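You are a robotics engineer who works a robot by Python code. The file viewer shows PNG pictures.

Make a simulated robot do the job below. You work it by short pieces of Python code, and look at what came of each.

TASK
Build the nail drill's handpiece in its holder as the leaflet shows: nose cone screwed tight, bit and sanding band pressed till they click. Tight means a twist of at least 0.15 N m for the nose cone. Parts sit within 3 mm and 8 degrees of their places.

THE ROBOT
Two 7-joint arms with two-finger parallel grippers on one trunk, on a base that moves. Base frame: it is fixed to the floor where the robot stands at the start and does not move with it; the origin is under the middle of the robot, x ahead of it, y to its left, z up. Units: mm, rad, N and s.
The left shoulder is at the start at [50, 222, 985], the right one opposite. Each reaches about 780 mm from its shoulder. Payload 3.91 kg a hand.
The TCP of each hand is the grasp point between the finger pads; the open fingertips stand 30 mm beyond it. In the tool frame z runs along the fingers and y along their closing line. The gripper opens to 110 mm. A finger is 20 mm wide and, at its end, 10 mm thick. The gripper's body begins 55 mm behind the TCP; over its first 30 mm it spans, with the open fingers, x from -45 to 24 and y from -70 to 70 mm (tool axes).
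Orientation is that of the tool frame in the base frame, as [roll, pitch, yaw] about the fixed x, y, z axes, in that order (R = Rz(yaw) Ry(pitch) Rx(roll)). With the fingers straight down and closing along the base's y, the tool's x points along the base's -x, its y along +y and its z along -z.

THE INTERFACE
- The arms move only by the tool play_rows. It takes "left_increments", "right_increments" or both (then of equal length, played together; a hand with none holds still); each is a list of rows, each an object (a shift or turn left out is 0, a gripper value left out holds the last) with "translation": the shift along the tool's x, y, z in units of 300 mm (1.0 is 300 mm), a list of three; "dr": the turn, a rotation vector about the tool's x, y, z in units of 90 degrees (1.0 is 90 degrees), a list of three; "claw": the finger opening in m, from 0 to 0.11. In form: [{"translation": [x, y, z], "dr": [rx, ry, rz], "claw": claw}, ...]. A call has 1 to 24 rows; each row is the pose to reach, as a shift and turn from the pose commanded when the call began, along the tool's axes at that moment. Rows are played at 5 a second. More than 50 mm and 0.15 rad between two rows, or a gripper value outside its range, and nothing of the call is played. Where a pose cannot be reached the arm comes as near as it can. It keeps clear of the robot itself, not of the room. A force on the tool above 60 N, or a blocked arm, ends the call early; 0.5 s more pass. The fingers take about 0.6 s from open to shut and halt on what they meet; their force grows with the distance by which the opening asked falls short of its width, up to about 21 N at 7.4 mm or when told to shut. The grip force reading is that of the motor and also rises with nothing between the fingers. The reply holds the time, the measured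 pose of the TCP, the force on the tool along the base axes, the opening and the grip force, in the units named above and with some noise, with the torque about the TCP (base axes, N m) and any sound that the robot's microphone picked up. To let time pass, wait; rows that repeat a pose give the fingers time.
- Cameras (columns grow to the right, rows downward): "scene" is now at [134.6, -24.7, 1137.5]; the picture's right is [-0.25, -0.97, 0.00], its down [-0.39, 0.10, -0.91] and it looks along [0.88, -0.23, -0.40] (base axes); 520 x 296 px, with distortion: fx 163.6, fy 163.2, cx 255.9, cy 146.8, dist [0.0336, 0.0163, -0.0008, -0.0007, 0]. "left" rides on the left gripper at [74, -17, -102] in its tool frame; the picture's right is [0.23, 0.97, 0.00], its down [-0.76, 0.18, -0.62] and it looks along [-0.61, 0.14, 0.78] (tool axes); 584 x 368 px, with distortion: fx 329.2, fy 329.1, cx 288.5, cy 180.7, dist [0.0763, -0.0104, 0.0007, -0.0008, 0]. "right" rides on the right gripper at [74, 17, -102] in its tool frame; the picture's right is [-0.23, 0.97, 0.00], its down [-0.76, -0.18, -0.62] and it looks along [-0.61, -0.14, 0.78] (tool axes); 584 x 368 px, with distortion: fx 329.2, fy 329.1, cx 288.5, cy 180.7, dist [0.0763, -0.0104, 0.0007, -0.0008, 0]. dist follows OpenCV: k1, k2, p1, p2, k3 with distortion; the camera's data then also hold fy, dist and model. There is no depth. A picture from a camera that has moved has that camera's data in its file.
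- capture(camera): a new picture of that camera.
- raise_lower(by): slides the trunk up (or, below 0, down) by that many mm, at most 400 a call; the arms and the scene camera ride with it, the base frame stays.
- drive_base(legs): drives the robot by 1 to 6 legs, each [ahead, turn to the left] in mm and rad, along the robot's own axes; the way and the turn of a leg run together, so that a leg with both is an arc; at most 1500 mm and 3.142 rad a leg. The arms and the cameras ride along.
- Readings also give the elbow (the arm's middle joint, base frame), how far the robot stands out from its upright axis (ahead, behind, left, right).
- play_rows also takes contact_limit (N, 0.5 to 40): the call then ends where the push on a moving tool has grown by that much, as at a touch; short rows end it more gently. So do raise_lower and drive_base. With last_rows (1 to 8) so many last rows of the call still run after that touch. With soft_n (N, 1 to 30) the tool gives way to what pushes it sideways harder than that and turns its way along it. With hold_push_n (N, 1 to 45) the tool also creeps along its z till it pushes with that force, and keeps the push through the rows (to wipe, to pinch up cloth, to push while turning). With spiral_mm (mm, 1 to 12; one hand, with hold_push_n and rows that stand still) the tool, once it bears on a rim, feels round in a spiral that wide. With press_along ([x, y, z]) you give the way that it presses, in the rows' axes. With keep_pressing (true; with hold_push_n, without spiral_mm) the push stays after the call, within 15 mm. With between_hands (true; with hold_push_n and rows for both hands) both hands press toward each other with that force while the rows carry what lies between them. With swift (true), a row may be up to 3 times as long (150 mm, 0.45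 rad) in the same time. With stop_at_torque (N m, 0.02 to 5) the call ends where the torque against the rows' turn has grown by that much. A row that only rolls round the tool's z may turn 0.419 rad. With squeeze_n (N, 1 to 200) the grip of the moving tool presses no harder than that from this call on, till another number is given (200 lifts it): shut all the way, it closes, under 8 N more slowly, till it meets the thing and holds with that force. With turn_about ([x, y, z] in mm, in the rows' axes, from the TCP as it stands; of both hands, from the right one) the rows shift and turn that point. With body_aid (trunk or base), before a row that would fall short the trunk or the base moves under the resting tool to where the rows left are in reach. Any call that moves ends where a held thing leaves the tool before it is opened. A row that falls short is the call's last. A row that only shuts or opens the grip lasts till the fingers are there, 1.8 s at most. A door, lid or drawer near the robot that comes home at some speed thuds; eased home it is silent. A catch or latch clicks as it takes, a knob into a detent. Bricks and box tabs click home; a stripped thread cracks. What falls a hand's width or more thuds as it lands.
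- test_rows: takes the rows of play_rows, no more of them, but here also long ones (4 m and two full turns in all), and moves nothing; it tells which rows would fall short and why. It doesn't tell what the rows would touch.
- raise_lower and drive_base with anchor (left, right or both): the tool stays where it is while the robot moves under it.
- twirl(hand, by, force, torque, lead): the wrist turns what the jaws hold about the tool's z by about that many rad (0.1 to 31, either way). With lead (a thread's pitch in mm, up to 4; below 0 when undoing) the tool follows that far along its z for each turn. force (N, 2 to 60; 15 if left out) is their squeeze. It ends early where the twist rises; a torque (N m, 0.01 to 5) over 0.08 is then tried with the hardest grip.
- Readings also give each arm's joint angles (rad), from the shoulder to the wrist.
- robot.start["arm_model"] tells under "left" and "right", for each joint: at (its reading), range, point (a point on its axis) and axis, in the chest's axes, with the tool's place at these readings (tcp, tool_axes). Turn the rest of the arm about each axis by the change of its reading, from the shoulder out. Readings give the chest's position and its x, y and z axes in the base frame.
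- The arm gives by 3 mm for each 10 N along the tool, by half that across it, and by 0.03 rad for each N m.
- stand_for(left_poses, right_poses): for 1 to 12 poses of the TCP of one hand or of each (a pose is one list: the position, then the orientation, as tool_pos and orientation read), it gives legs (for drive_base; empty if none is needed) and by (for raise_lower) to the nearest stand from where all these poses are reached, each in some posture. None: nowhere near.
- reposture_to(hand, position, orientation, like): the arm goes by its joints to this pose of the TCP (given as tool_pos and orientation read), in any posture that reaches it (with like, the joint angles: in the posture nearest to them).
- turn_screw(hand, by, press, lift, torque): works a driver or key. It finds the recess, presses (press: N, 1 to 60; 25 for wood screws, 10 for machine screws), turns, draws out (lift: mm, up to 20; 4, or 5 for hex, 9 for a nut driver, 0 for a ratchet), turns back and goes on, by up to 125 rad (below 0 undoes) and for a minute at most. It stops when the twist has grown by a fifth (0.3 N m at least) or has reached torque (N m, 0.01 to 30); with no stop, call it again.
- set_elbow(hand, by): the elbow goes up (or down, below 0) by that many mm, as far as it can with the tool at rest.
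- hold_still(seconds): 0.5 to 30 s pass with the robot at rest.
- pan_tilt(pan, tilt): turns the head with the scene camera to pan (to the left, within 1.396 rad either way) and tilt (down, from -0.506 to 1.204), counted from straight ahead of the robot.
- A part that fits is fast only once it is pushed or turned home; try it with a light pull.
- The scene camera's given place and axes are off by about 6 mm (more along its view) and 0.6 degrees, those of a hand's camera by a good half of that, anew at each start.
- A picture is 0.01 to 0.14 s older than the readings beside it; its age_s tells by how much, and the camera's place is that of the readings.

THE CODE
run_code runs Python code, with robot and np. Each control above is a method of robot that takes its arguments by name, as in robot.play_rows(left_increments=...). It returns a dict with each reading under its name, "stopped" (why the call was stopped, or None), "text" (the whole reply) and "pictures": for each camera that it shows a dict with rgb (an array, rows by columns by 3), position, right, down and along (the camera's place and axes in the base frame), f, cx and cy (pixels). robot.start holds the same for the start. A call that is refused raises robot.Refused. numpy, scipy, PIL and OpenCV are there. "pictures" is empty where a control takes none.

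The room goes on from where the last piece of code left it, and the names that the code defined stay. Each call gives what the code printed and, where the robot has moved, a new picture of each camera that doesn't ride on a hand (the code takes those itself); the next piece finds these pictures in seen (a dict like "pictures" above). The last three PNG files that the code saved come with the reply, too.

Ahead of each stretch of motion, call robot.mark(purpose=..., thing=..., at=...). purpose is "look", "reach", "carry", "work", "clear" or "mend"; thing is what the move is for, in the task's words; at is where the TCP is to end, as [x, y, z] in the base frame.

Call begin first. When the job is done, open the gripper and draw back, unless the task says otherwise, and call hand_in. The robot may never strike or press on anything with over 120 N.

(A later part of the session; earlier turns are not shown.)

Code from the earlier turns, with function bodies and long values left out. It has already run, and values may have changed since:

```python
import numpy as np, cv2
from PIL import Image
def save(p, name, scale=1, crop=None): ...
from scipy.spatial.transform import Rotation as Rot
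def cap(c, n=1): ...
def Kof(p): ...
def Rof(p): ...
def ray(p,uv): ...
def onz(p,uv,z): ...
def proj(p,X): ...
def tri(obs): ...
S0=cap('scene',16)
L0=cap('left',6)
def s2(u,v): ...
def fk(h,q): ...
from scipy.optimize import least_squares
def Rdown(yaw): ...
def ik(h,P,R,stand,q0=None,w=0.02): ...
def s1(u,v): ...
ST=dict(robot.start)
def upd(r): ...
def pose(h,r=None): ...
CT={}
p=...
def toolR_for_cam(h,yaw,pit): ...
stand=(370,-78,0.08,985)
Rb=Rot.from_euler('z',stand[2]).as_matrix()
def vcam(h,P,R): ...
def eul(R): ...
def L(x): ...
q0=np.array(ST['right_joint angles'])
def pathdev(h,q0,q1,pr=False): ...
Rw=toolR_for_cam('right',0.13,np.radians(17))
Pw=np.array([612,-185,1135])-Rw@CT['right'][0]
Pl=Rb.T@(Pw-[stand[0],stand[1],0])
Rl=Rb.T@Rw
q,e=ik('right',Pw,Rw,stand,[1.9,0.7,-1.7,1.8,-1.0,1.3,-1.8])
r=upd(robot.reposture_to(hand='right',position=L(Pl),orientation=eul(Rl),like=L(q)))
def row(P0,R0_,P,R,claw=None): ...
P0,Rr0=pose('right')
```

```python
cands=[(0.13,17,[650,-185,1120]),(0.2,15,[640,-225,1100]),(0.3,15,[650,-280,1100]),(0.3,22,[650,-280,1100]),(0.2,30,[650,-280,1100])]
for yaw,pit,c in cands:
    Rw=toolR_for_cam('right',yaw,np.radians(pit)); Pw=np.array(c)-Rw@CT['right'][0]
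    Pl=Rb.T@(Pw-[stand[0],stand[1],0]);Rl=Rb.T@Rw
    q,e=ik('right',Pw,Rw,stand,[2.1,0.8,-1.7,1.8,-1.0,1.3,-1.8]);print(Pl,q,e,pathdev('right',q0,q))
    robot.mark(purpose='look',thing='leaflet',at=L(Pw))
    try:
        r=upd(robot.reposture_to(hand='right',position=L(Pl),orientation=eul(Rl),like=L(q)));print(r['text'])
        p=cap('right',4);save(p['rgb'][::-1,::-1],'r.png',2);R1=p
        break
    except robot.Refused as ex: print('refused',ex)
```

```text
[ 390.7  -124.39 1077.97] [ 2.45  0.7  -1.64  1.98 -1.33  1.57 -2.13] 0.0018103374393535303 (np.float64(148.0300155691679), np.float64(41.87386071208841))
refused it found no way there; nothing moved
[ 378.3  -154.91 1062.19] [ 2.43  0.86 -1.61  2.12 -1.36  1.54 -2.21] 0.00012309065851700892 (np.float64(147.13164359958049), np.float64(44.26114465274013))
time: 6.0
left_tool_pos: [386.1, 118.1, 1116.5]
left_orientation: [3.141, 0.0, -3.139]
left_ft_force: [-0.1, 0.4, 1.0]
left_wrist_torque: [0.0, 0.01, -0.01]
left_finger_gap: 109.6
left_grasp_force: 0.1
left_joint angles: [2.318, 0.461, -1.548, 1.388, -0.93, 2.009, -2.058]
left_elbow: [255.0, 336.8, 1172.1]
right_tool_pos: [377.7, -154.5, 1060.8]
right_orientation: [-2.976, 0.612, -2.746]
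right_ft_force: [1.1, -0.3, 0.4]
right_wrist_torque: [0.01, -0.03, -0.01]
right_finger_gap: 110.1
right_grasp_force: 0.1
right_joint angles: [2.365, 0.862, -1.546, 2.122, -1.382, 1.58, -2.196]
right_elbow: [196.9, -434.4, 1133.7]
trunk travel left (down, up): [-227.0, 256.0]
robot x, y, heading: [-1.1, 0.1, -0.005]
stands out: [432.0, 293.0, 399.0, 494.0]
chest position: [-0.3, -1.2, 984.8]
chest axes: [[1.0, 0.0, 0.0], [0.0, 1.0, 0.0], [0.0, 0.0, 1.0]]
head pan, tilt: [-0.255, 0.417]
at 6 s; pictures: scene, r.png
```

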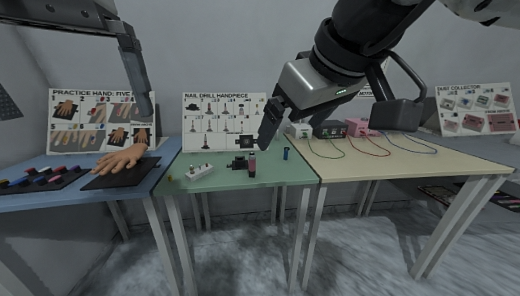

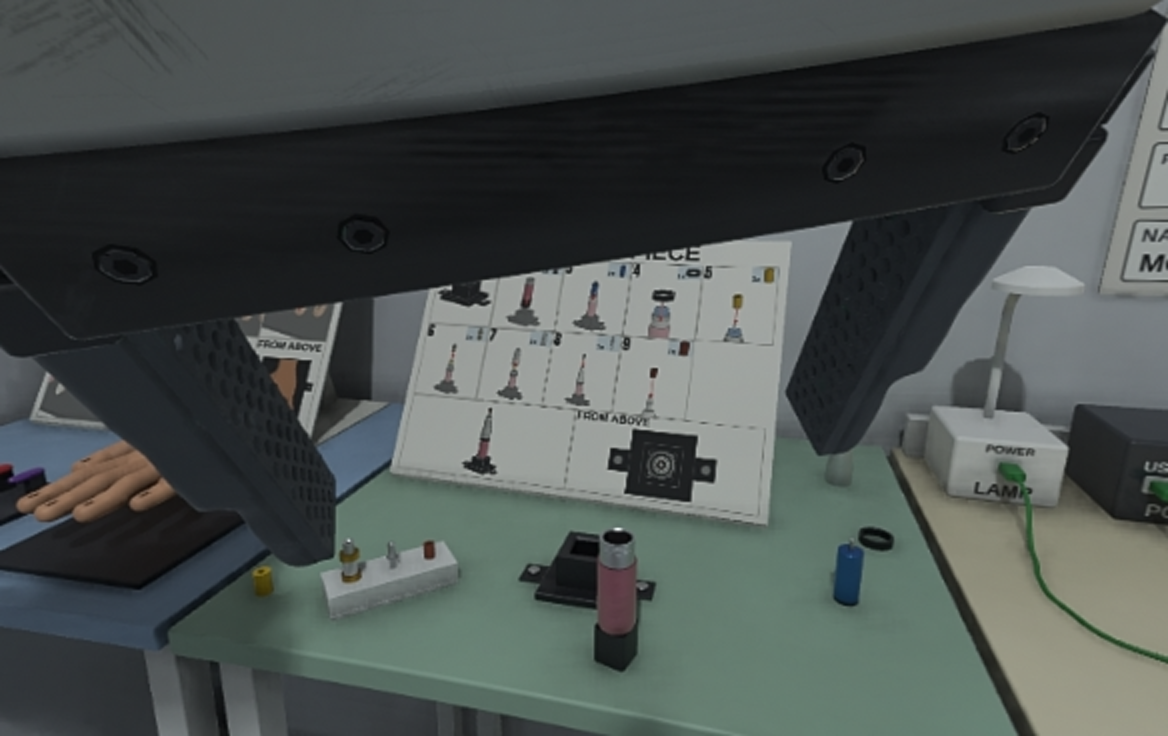

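```python
R1=cap('right',8)
W,H=584,368
def show(p,name,scale=2,crop=None,flip=True,gam=1.0,grid=0,pts=None,lines=None):
    # crop in flipped-picture px; returns function mapping shown px -> raw px
    a=p['rgb'][::-1,::-1] if flip else p['rgb'];h,w=a.shape[:2]
    c=[int(v) for v in (crop or (0,0,w,h))];c=[max(c[0],0),max(c[1],0),min(c[2],w),min(c[3],h)]
    a=a[c[1]:c[3],c[0]:c[2]].astype(np.float32)
    a=cv2.resize(np.ascontiguousarray(a),None,fx=scale,fy=scale,interpolation=cv2.INTER_CUBIC)
    a=np.ascontiguousarray((255*np.clip(a/255,0,1)**gam).astype(np.uint8))
    def inv(u,v):
        x=c[0]+(u+.5)/scale-.5;y=c[1]+(v+.5)/scale-.5
        return (w-1-x,h-1-y) if flip else (x,y)
    def fw(uv):
        uv=np.atleast_2d(uv);x=(w-1-uv[:,0]) if flip else uv[:,0];y=(h-1-uv[:,1]) if flip else uv[:,1]
        return np.c_[(x-c[0]+.5)*scale-.5,(y-c[1]+.5)*scale-.5]
    cols=[(255,0,0),(0,255,0),(0,160,255),(255,255,0),(255,0,255),(0,255,255)]
    if lines is not None:
        for i,l in enumerate(lines): cv2.polylines(a,[np.round(fw(proj(p,l))*16).astype(np.int32)],False,cols[i%6],1,cv2.LINE_AA,4)
    if pts is not None:
        for i,q in enumerate(fw(proj(p,pts))): cv2.drawMarker(a,(int(round(q[0])),int(round(q[1]))),cols[i%6],cv2.MARKER_CROSS,12,1)
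    Image.fromarray(a).save(name);return inv
m=show(R1,'r.png')
for n,a,b in [('yellow',(263,580),(121,465)),('bodytop',(618,537),(775,268)),('blue',(847,597),(1045,313)),('bluetop',(851,551),(1049,240)),('ring',(876,538),(1055,230)),('cone',(838,480),(975,157)),('leafBR',(768,523),(905,240)),('leafBL',(391,473),(222,263)),('band',(429,549),(414,358)),('screwL',(534,570),(592,362))]:
    print(n,*tri([(R1,m(*a)),(S0,s2(*b))]),onz(R1,m(*a),790))
def l0(u,v): return (120+(u+.5)/8-.5,160+(v+.5)/8-.5)
for n,a,b in [('yellowtop',(262,571),(1145,345)),('band',(429,549),(526,377)),('screwL',(534,570),(130,293)),('spintop',(348,541),(762,382))]:
    print(n,*tri([(R1,m(*a)),(L0,l0(*b))]))
show(R1,'r.png',6,(190,115,400,270));show(R1,'r2.png',6,(250,220,460,345),gam=.7);show(R1,'r3.png',9,(115,255,240,320))
```

```text
yellow [715.29 154.85 785.34] [np.float64(2.228804815208806), np.float64(2.2288048152089712)] [712.34 152.37 790.  ]
bodytop [ 651.16 -142.84  879.01] [np.float64(0.6705249004010583), np.float64(0.6705249004011937)] [ 812.08 -132.73  790.  ]
blue [ 737.74 -318.33  789.92] [np.float64(2.68192962471285), np.float64(2.6819296247128492)] [ 742.43 -318.64  790.  ]
bluetop [ 727.93 -313.66  838.06] [np.float64(0.22922808412659404), np.float64(0.22922808412679815)] [ 814.99 -340.61  790.  ]
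ring [ 827.09 -364.92  796.14] [np.float64(1.6816171056937208), np.float64(1.6816171056935538)] [ 842.22 -369.52  790.  ]
cone [ 968.65 -366.73  790.76] [np.float64(0.015744845490589274), np.float64(0.015744845490720777)] [ 970.37 -367.21  790.  ]
leafBR [ 861.06 -276.58  785.34] [np.float64(2.6481783439170195), np.float64(2.648178343917088)] [ 857.74 -275.39  790.  ]
leafBL [946.77 143.69 779.42] [np.float64(1.8659411315348655), np.float64(1.8659411315348267)] [928.28 135.15 790.  ]
band [741.93  22.94 806.68] [np.float64(1.1656815635016289), np.float64(1.1656815635018667)] [771.9   34.66 790.  ]
screwL [751.26 -65.13 786.41] [np.float64(1.5361307981505776), np.float64(1.5361307981507744)] [748.39 -65.61 790.  ]
yellowtop [691.17 141.55 807.56] [np.float64(4.526183662127571), np.float64(4.526183662127521)]
band [720.79  17.54 816.3 ] [np.float64(4.313520908272471), np.float64(4.313520908272265)]
screwL [733.99 -66.77 795.65] [np.float64(3.249390234269518), np.float64(3.249390234269594)]
spintop [687.56  67.17 839.94] [np.float64(3.8949560117743656), np.float64(3.894956011774457)]
at 6 s; pictures: r.png, r2.png, r3.png
```

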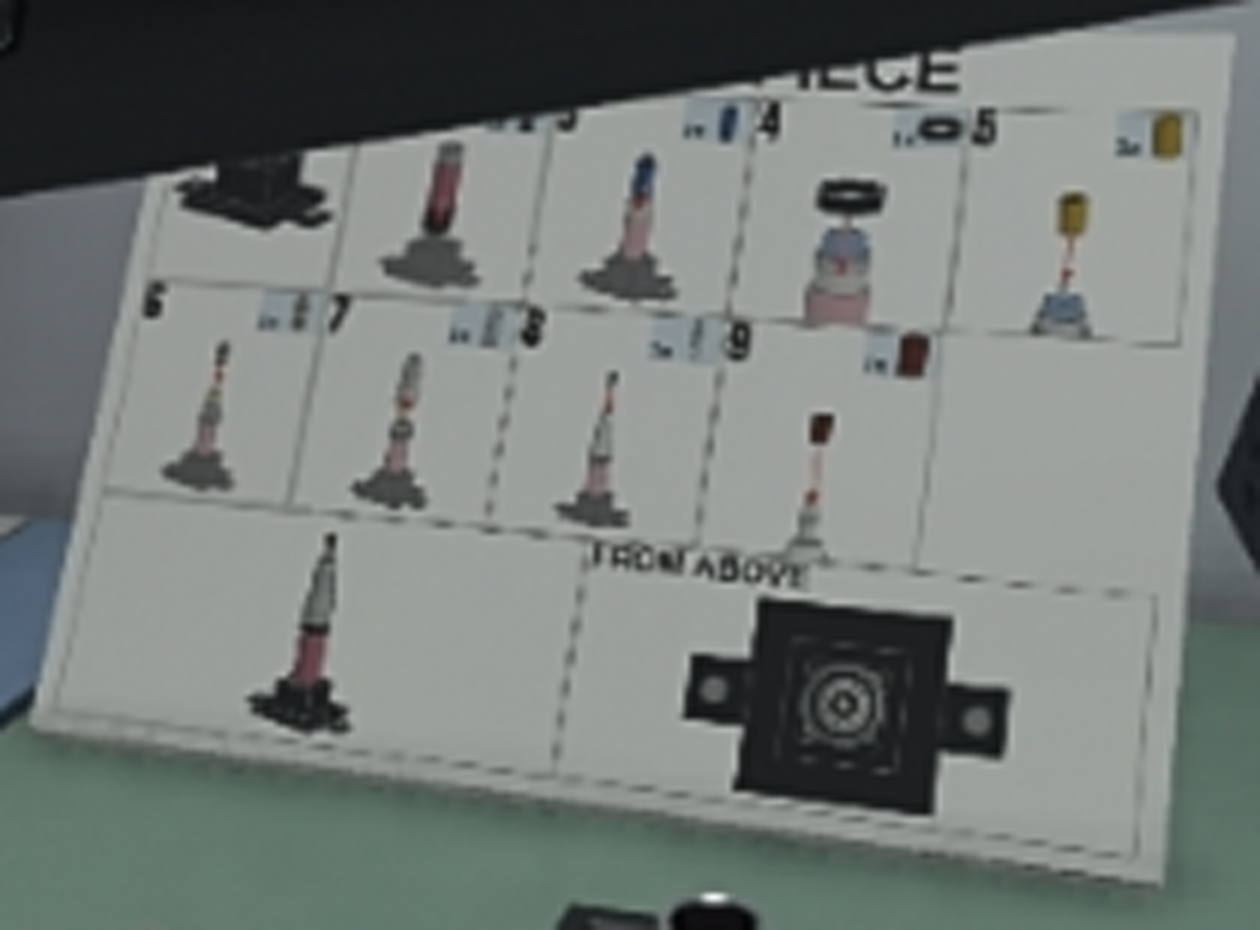

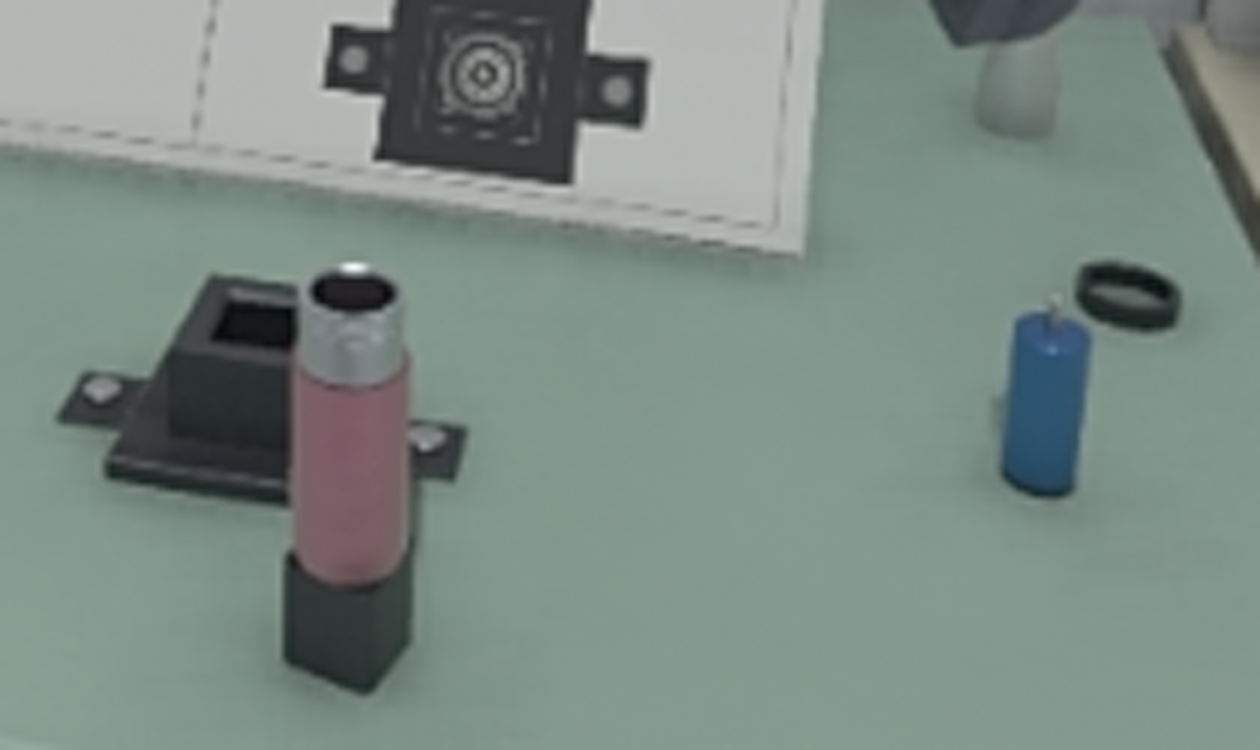

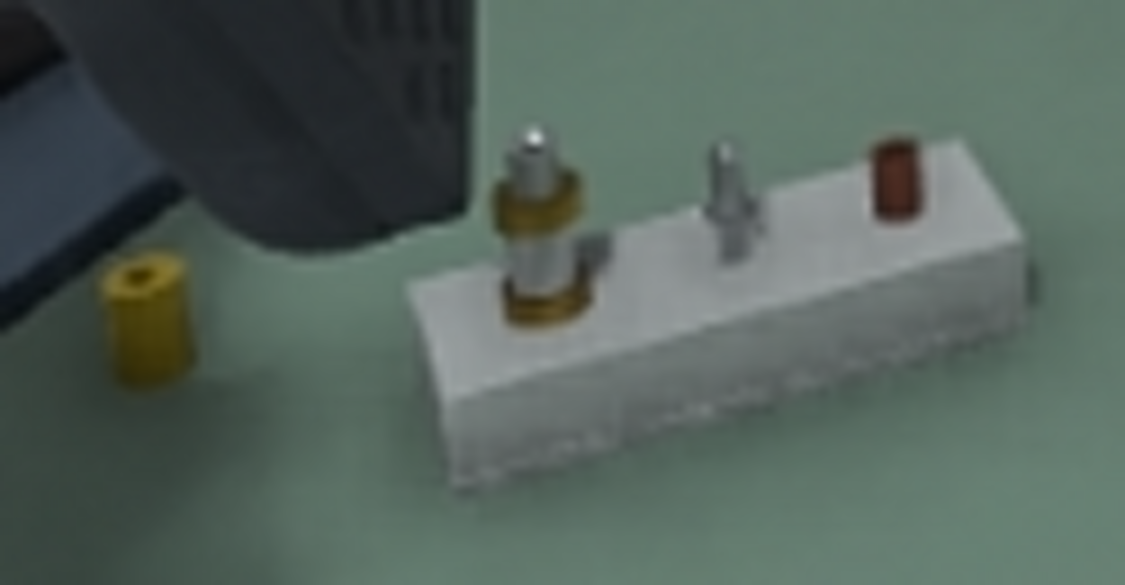

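```python
def arcs(legs,x=-1.1,y=0.1,h=-0.005):
    for l,a in legs:
        c=l*np.sinc(a/2/np.pi);x+=c*np.cos(h+a/2);y+=c*np.sin(h+a/2);h+=a
    return np.array([x,y,h])
s=least_squares(lambda v:(arcs([(v[0]*.3,v[1]),(v[0]*.7,v[2])])-[370,-80,0.08])*[1,1,300],[380,-.4,.5]).x
legs=[[float(s[0]*.3),float(s[1])],[float(s[0]*.7),float(s[2])]];print(legs)
robot.mark(purpose='reach',thing='handpiece housing',at=L(Pw))
r=upd(robot.drive_base(legs=legs));print(r['text'])
R2=cap('right',8);L2=cap('left',8);S2=cap('scene',8)
show(R2,'r.png',2.5);show(L2,'l.png',2.5);show(S2,'s.png',3,flip=False)
```

```text
[[115.28807561241169, -0.4746033809295384], [269.0055097622939, 0.5596033809295384]]
time: 9.6
left_tool_pos: [745.6, 71.0, 1116.9]
left_orientation: [3.141, -0.001, -3.056]
left_ft_force: [0.2, -0.5, -0.6]
left_wrist_torque: [-0.01, 0.0, 0.0]
left_finger_gap: 109.6
left_grasp_force: 0.0
left_joint angles: [2.318, 0.461, -1.546, 1.388, -0.93, 2.011, -2.056]
left_elbow: [597.2, 276.4, 1172.5]
right_tool_pos: [762.7, -201.9, 1062.7]
right_orientation: [-2.974, 0.618, -2.651]
right_ft_force: [-1.5, 1.3, -0.7]
right_wrist_torque: [-0.01, 0.03, 0.04]
right_finger_gap: 110.1
right_grasp_force: 0.0
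right_joint angles: [2.361, 0.867, -1.541, 2.122, -1.382, 1.576, -2.206]
right_elbow: [604.0, -500.4, 1135.5]
trunk travel left (down, up): [-227.0, 255.0]
robot x, y, heading: [373.9, -79.0, 0.089]
stands out: [432.0, 293.0, 399.0, 496.0]
chest position: [372.1, -79.5, 984.5]
chest axes: [[0.9964, 0.0851, -0.0002], [-0.0851, 0.9964, 0.0], [0.0002, 0.0, 1.0]]
head pan, tilt: [-0.255, 0.417]
at 10 s; pictures: scene, r.png, l.png, s.png
```

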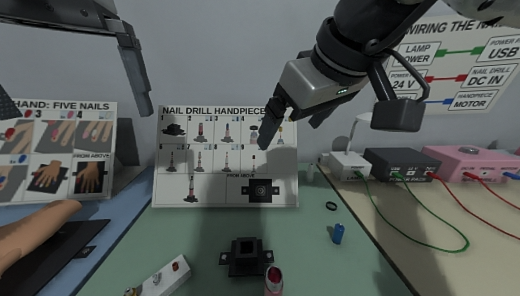

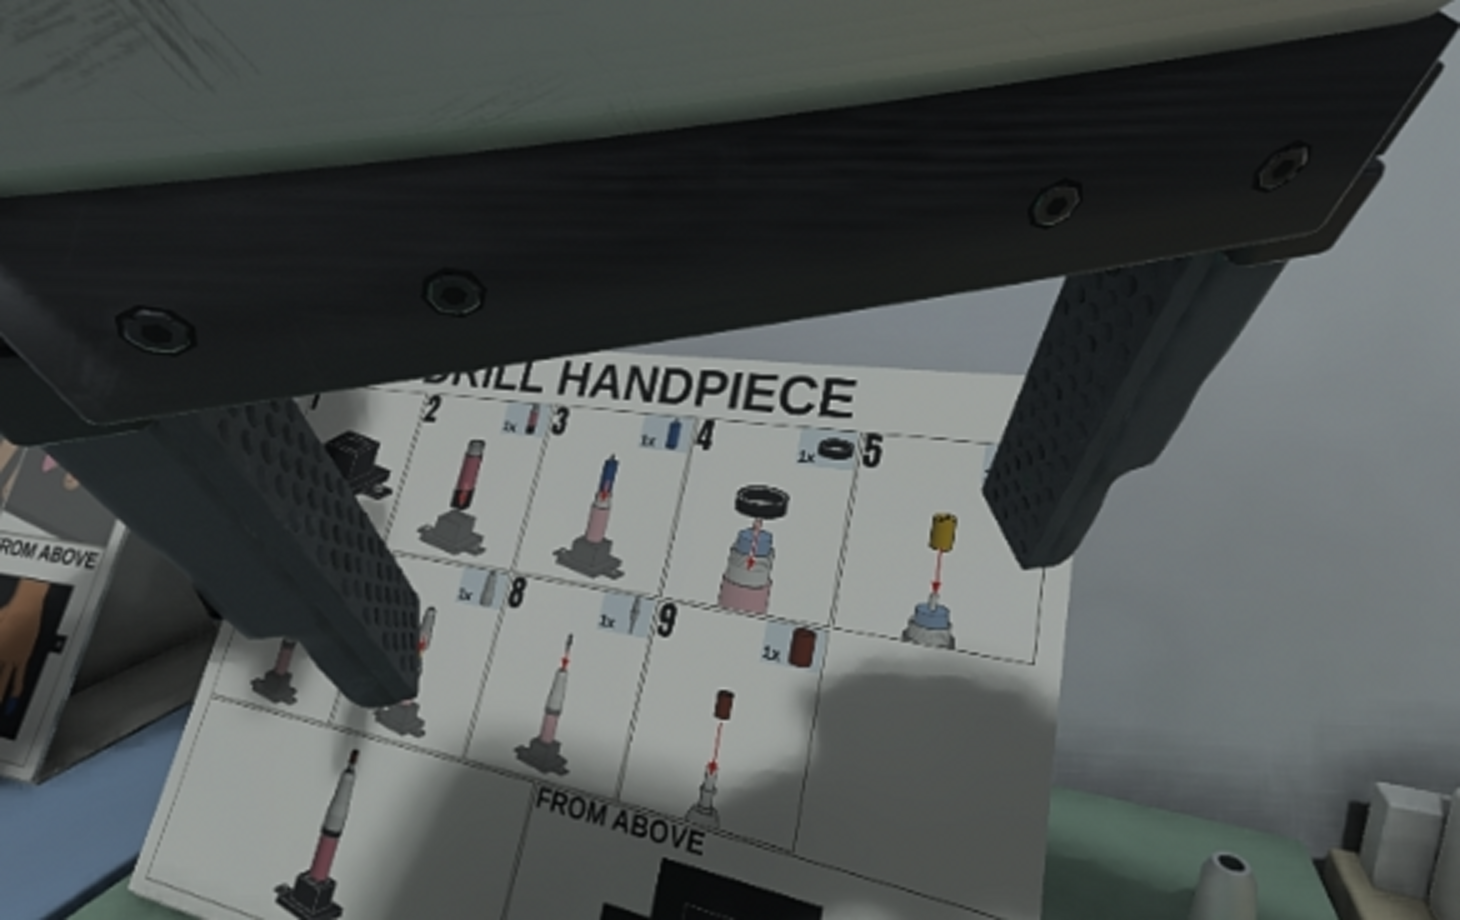

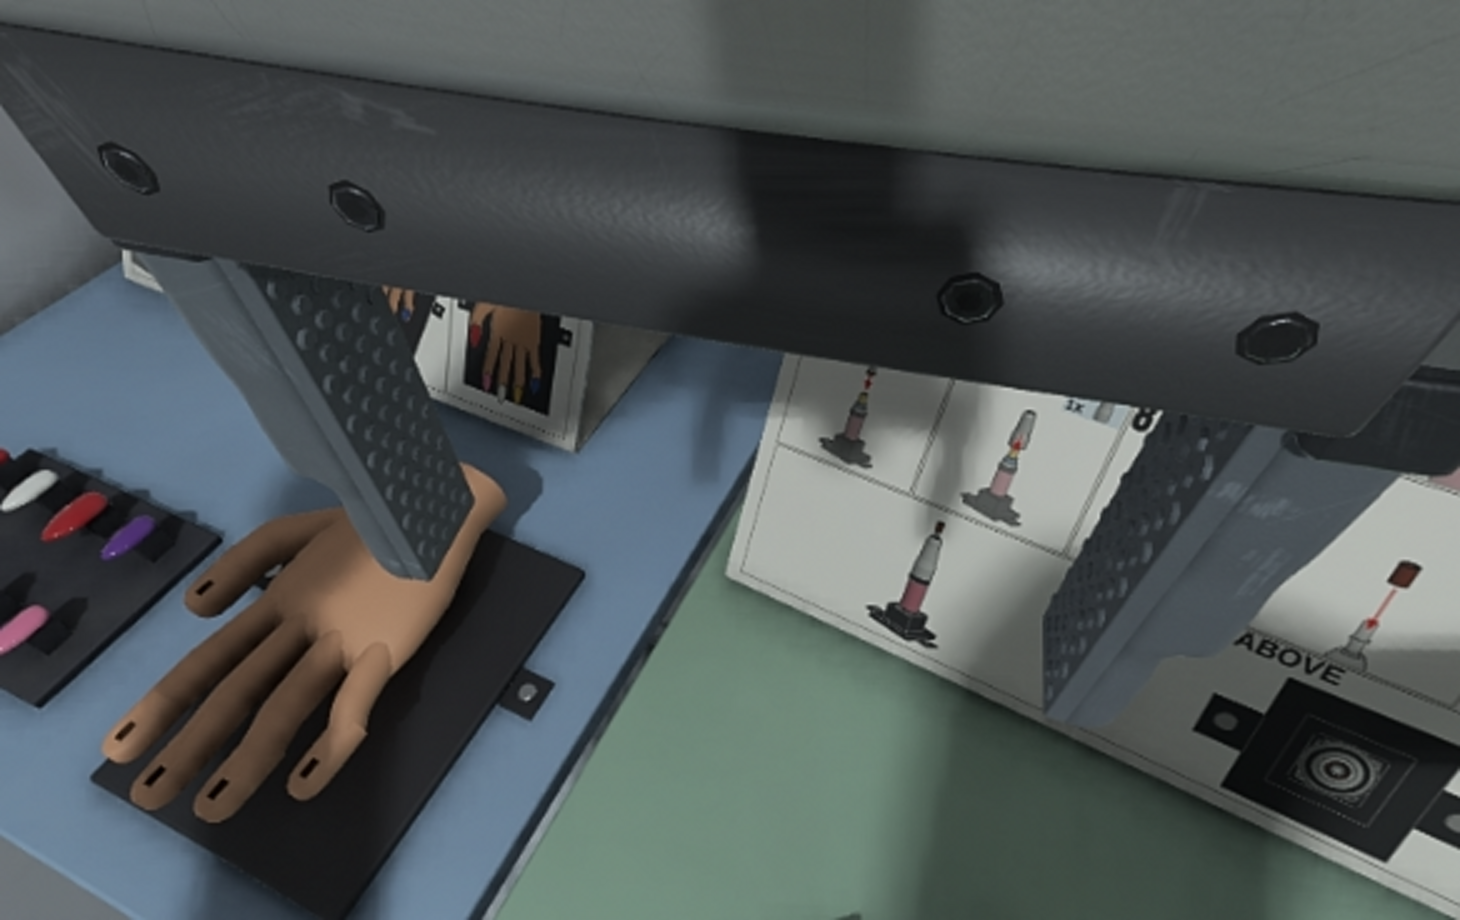

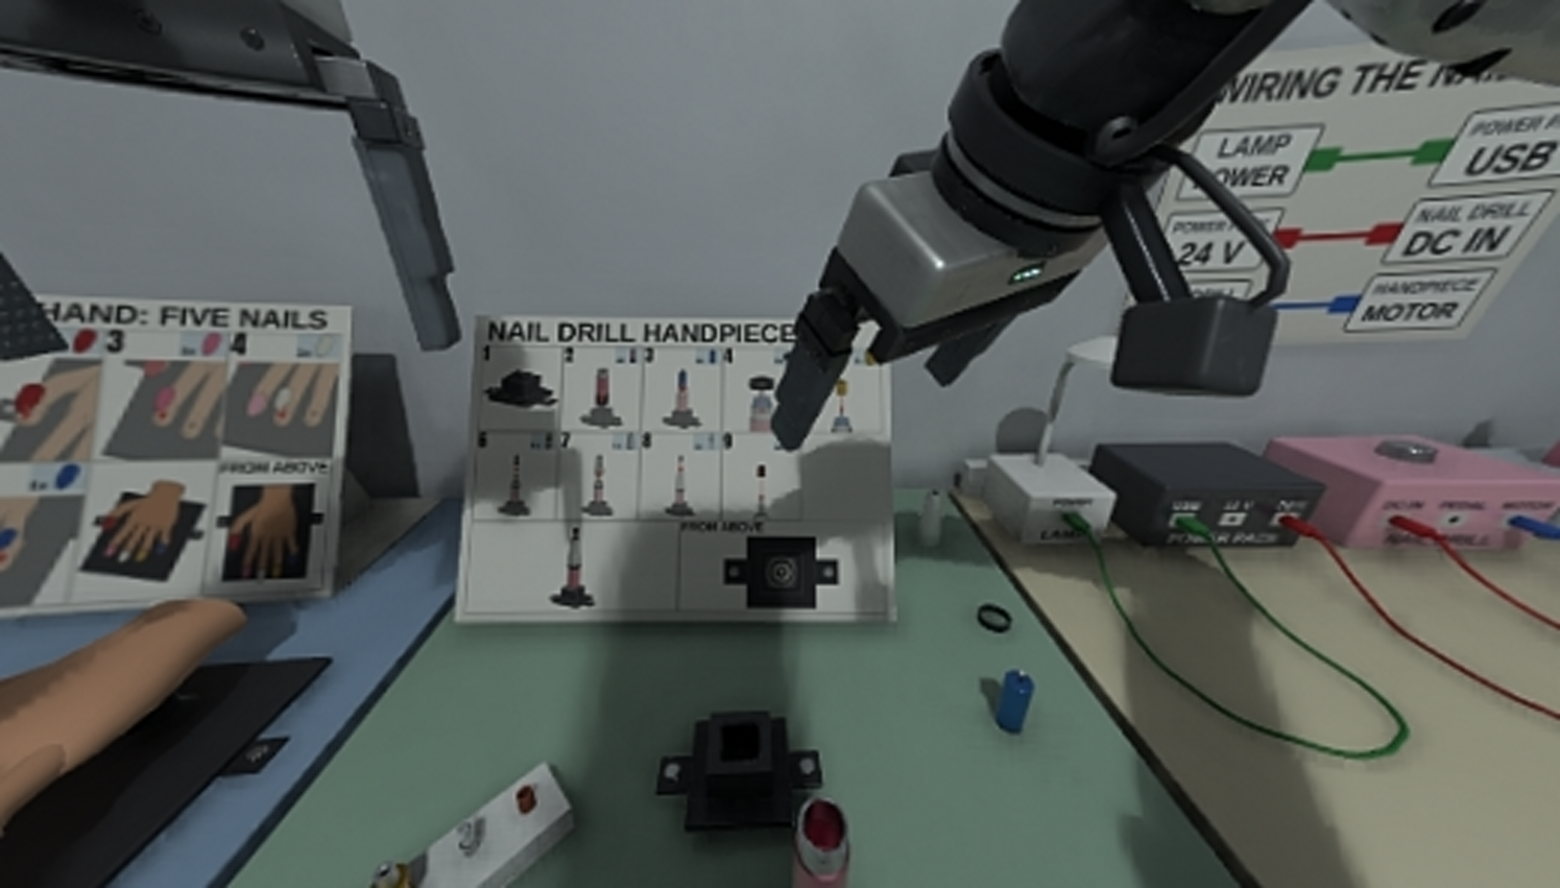

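```python
show(R2,'r.png',6,(160,150,400,270));show(R2,'r2.png',6,(95,220,340,368));show(L2,'l.png',8,(310,140,470,270))
```

```text
at 10 s; pictures: r.png, r2.png, l.png
```

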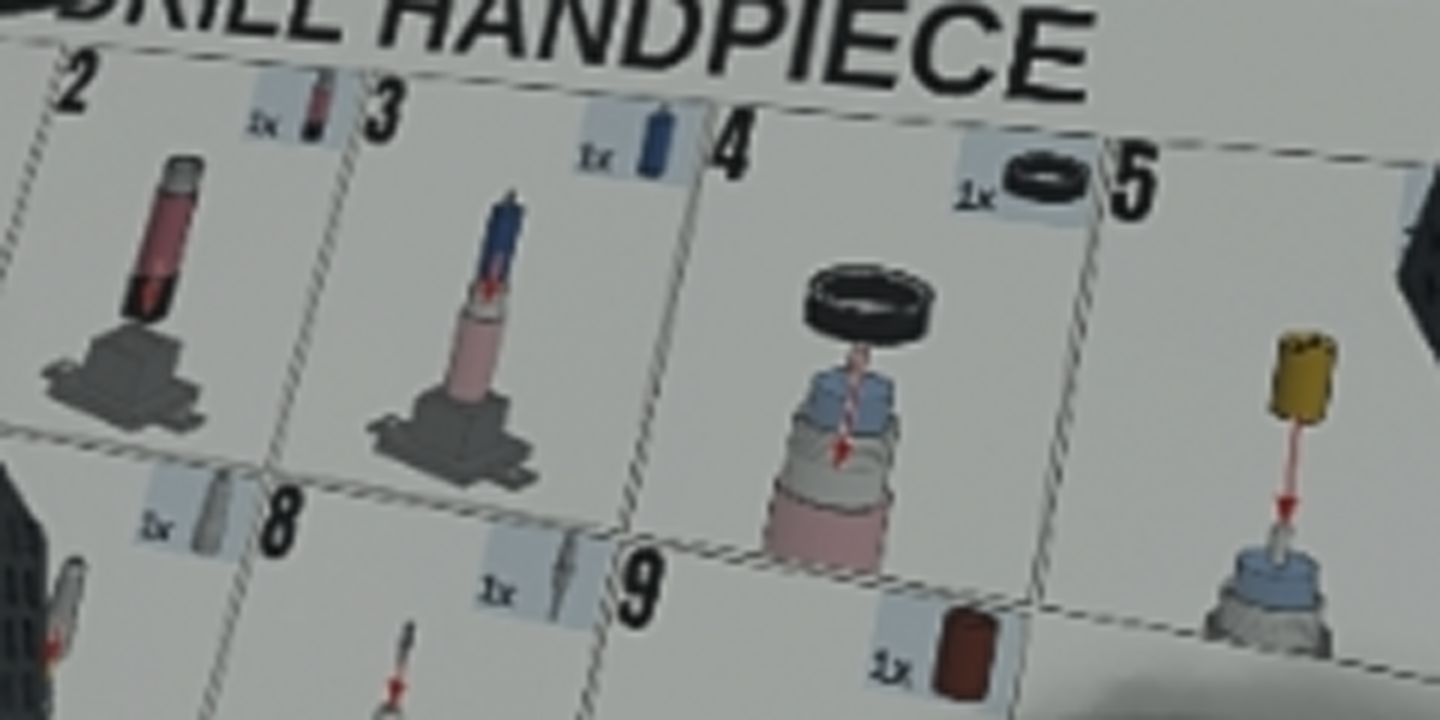

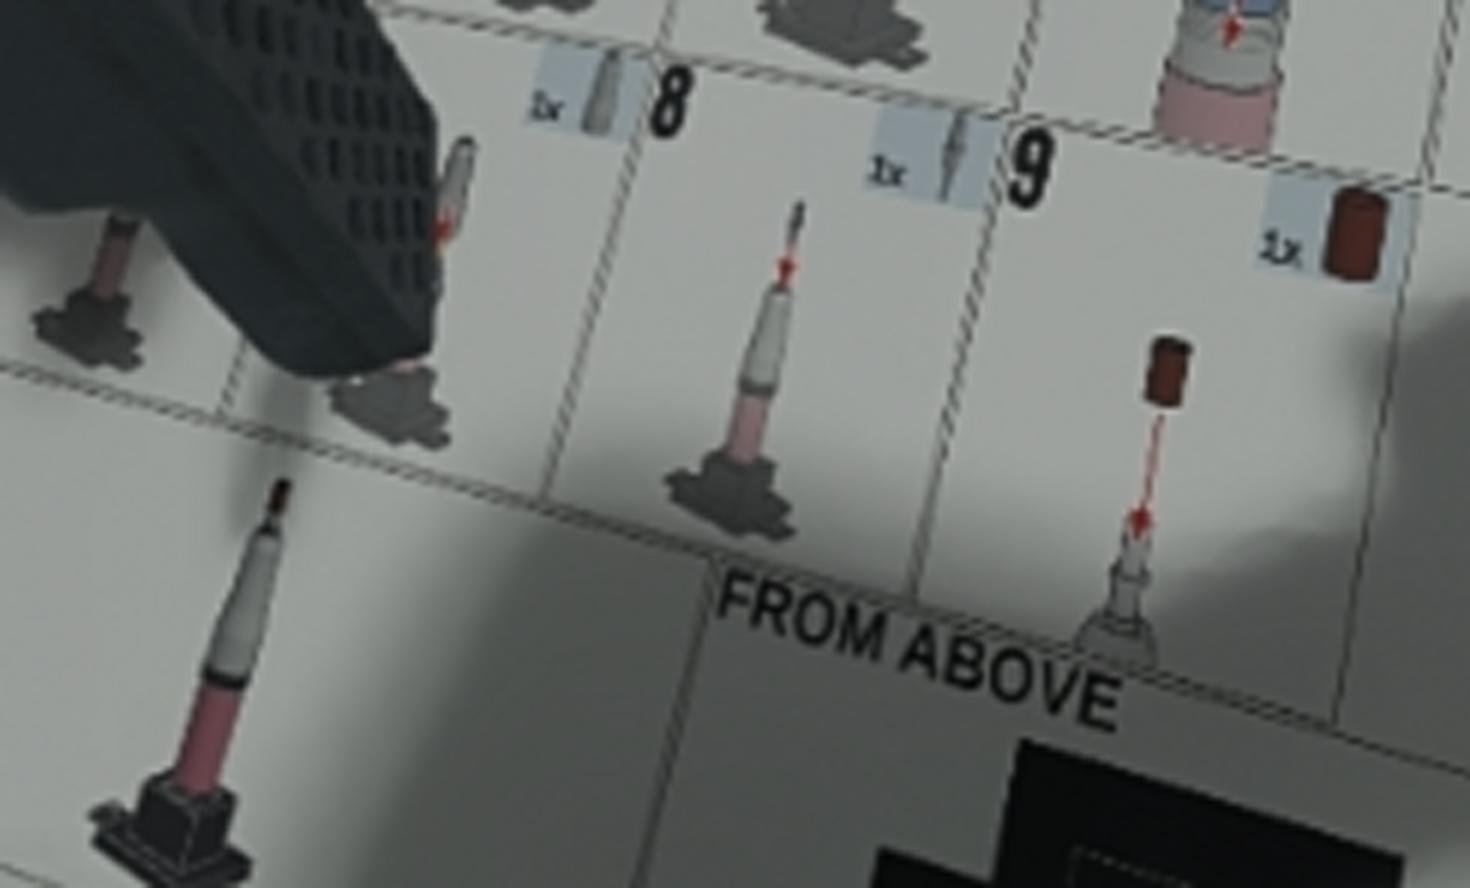

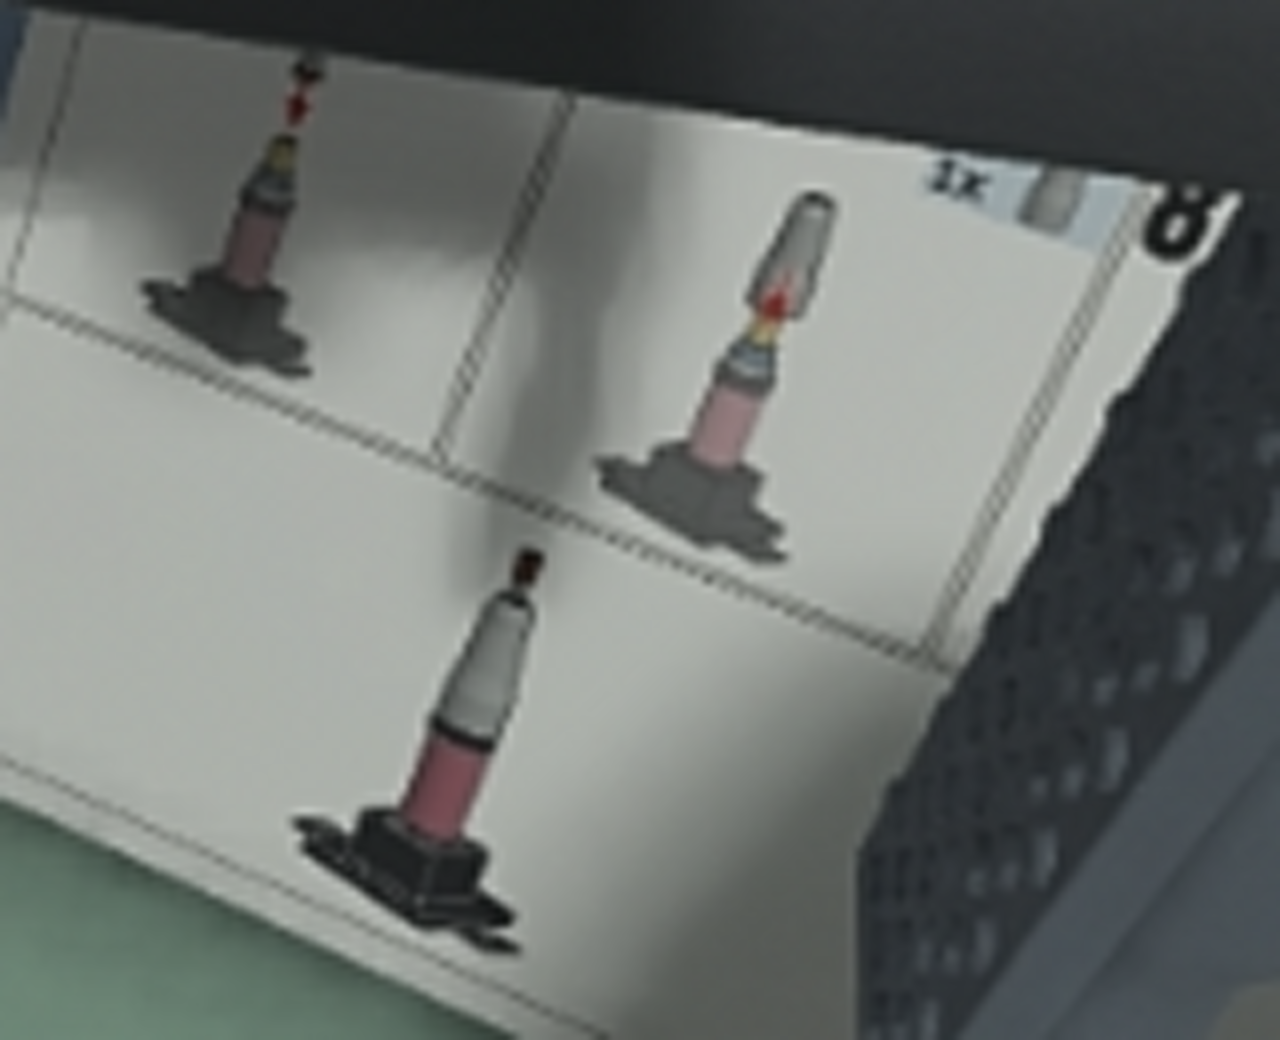

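```python
robot.mark(purpose='look',thing='holder and parts',at=L(ST['right_tool_pos']))
r=upd(robot.pan_tilt(pan=-0.2,tilt=0.72))
S3=cap('scene',8)
m2=show(R1,'r2.png',6,(250,220,460,345),gam=.7)
c=[onz(R1,m2(*uv),790) for uv in [(285,660),(370,694),(412,645)]];print(c)
print(np.arctan2(*(c[0]-c[1])[[1,0]]),np.arctan2(*(c[2]-c[1])[[1,0]]))
c=[onz(R1,m2(*uv),794) for uv in [(100,388),(428,437)]];print(c,np.arctan2(*(c[0]-c[1])[[1,0]])-np.pi/2)
for h,p in [('left',L2),('right',R2)]:
    P,R=pose(h); print(h,R.T@(p['position']-P),np.round(Rot.from_matrix(R.T@Rof(p)@CT[h][1].T).as_rotvec()*1000,2))
for i in range(3):
    p=cap('right');print(p['position'],np.round(p['along'],4).tolist())
show(S3,'s.png',3,flip=False,gam=.7)
show(R2,'r.png',8,(60,150,200,300),gam=.5);show(R2,'r2.png',8,(380,90,520,240),gam=.5)
```

```text
[array([ 644.61, -128.28,  790.  ]), array([ 636.  , -148.24,  790.  ]), array([ 653.1, -156.9,  790. ])]
1.1636034272621292 -0.46891546067785267
[array([743.44, -65.79, 794.  ]), array([ 730.41, -157.99,  794.  ])] -0.14041014951642938
left [  74.    -18.45 -100.64] [-3.29 -2.07  0.86]
right [  74.31   18.05 -102.8 ] [2.   5.8  2.89]
[ 645.  -227.5 1099.6] [0.9451, 0.2009, -0.2578]
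[ 645.  -227.5 1099.6] [0.9451, 0.2009, -0.2578]
[ 645.  -227.5 1099.6] [0.9451, 0.2009, -0.2578]
at 11 s; pictures: scene, s.png, r.png, r2.png
```

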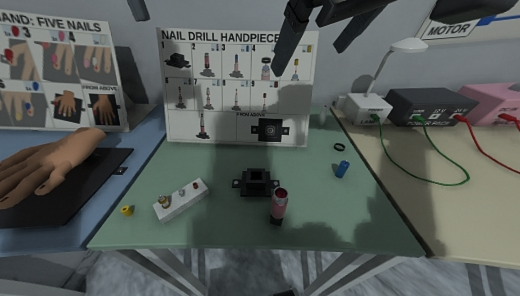

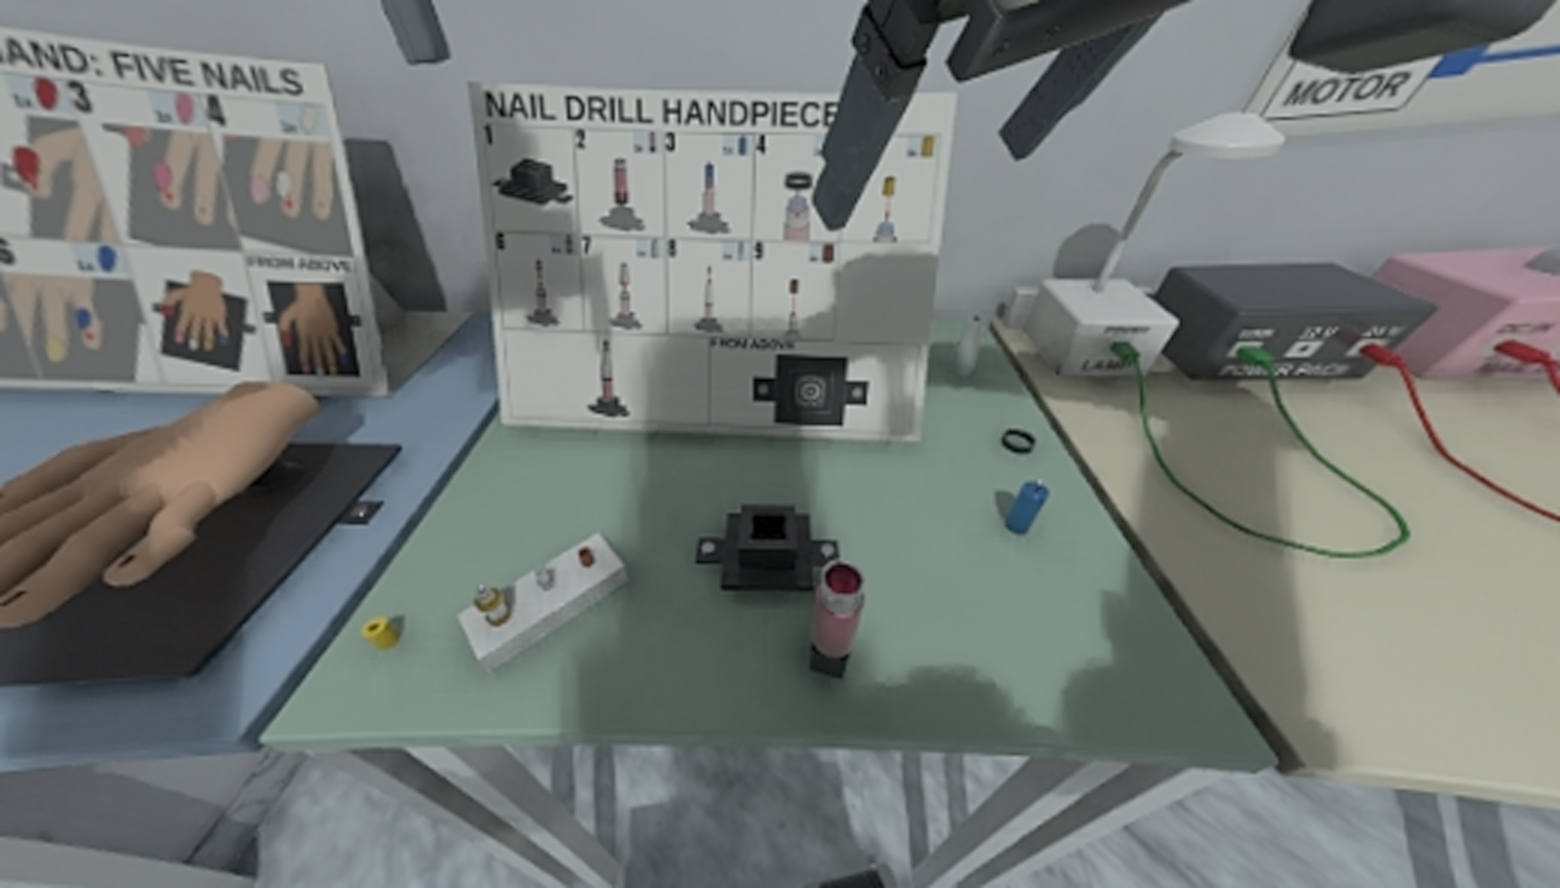

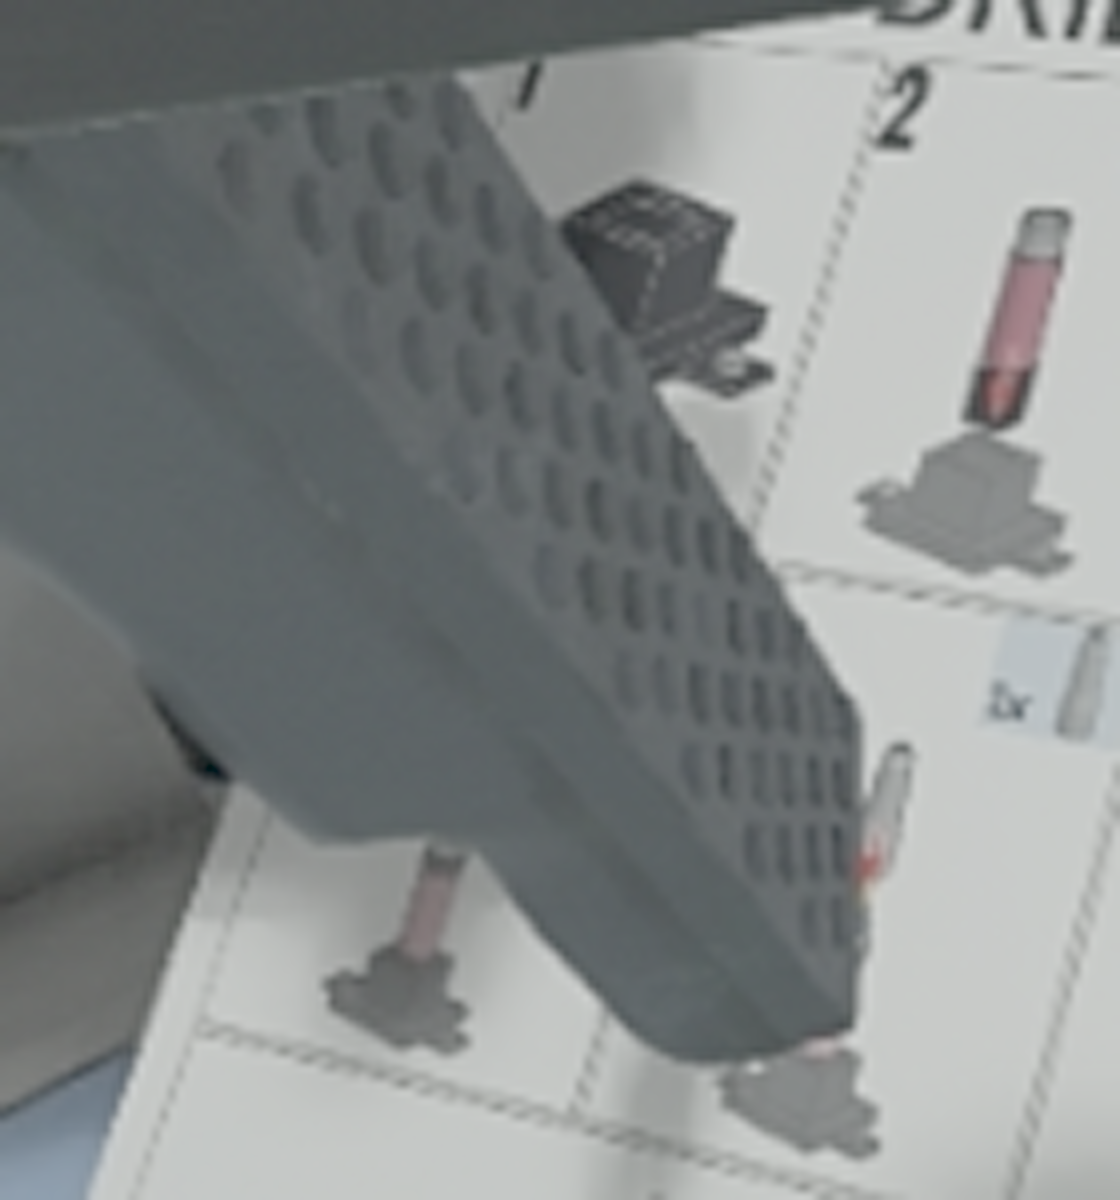

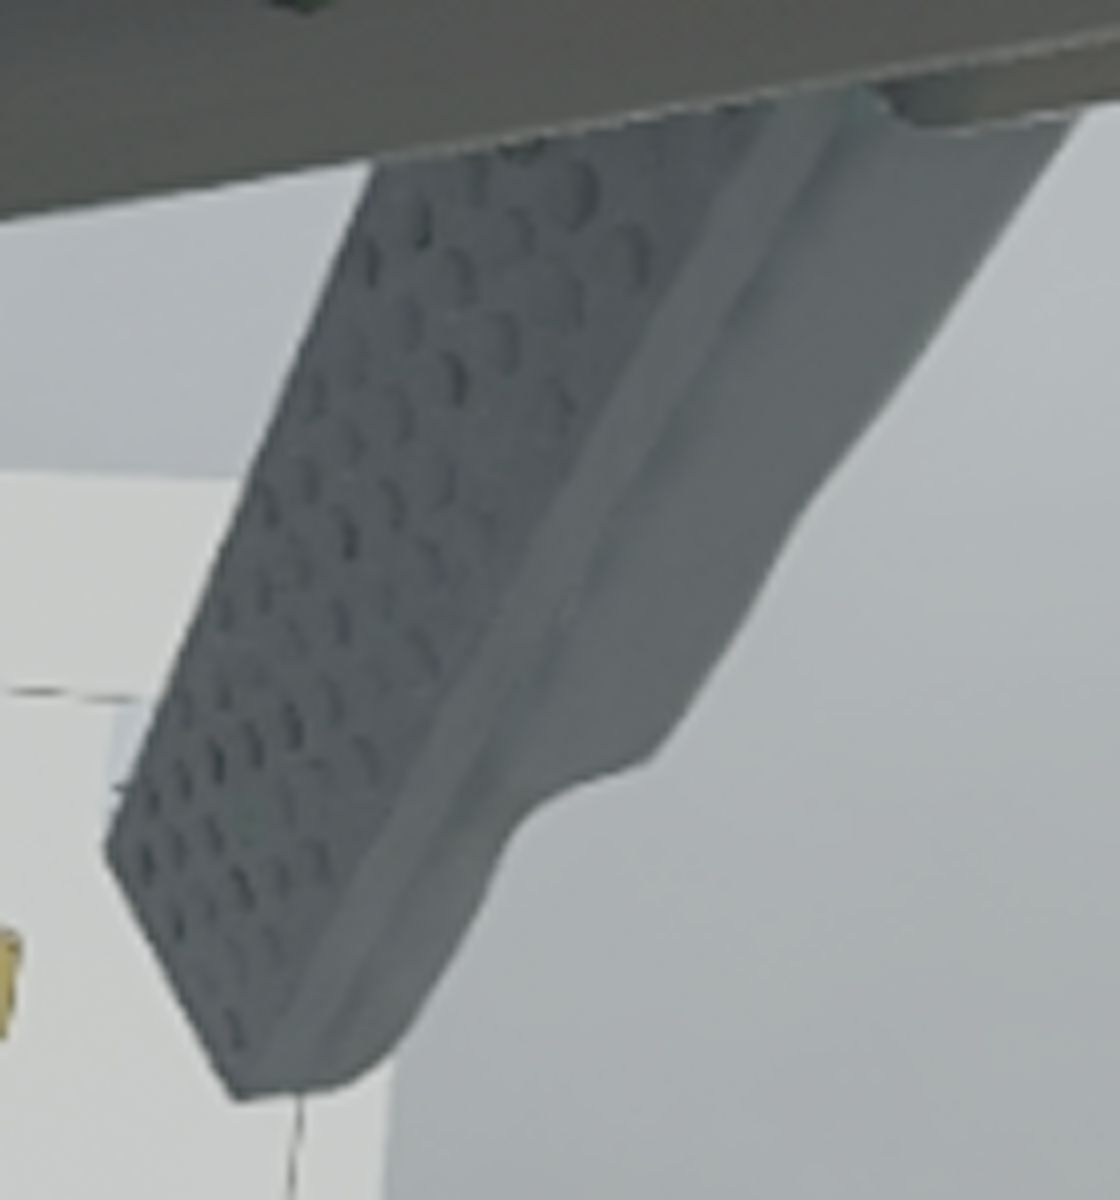

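```python
print(r['text'])
R2=cap('right',8);L2=cap('left',8)
for h,p in [('left',L2),('right',R2)]:
    P,R=pose(h); print(h,R.T@(p['position']-P),np.round(Rot.from_matrix(R.T@Rof(p)@CT[h][1].T).as_rotvec()*1000,2))
ma=show(R2,'r.png',8,(60,150,200,300),gam=.5);mb=show(R2,'r2.png',8,(380,90,520,240),gam=.5)
pt=vcam('right',np.zeros(3),np.eye(3))
obsR=[ma(854,1026),ma(860,710),mb(235,1104),mb(103,850)]
for uv,y in zip(obsR,[55,55,-55,-55]):
    o,d=ray(pt,uv);print(uv,o+d*(y-o[1])/d[1])
for i in range(2):
    pa=dict(pt);pa['position']=pt['position']-[0,55,0];pb=dict(pt);pb['position']=pt['position']+[0,55,0]
    print(tri([(pa,obsR[i]),(pb,obsR[i+2])]))
show(L2,'l.png',8,(60,90,200,240),gam=.5);show(L2,'l2.png',8,(400,150,540,300),gam=.5)
```

```text
time: 10.8
left_tool_pos: [746.0, 71.1, 1116.8]
left_orientation: [3.141, -0.001, -3.054]
left_ft_force: [0.3, 0.1, 0.2]
left_wrist_torque: [0.01, 0.01, 0.01]
left_finger_gap: 109.6
left_grasp_force: 0.0
left_joint angles: [2.318, 0.461, -1.546, 1.388, -0.93, 2.011, -2.056]
left_elbow: [596.5, 278.5, 1171.9]
right_tool_pos: [763.3, -201.6, 1062.5]
right_orientation: [-2.974, 0.618, -2.649]
right_ft_force: [0.1, 1.1, -0.4]
right_wrist_torque: [-0.02, 0.01, -0.03]
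right_finger_gap: 110.1
right_grasp_force: 0.0
right_joint angles: [2.361, 0.867, -1.541, 2.122, -1.382, 1.576, -2.206]
right_elbow: [604.0, -500.4, 1135.5]
trunk travel left (down, up): [-227.0, 255.0]
robot x, y, heading: [374.4, -79.0, 0.089]
stands out: [432.0, 293.0, 399.0, 496.0]
chest position: [372.5, -79.5, 984.5]
chest axes: [[0.9963, 0.0855, 0.0], [-0.0855, 0.9963, 0.0], [0.0, 0.0, 1.0]]
head pan, tilt: [-0.199, 0.721]
left [  73.5   -18.49 -100.54] [-3.44 -1.86  0.46]
right [  73.44   16.36 -101.89] [2.02 2.29 0.55]
(416.6875, 89.1875) [ 9.97 55.   21.2 ]
(415.9375, 128.6875) [-7.92 55.   21.2 ]
(174.0625, 139.4375) [  2.73 -55.    36.47]
(190.5625, 171.1875) [-16.84 -55.    36.12]
(array([ 5.27,  2.86, 30.93]), [np.float64(0.24291228295608394), np.float64(0.24291228295610906)])
(array([-13.72,   2.77,  30.69]), [np.float64(0.34913082415836844), np.float64(0.34913082415837754)])
at 11 s; pictures: r2.png, l.png, l2.png
```

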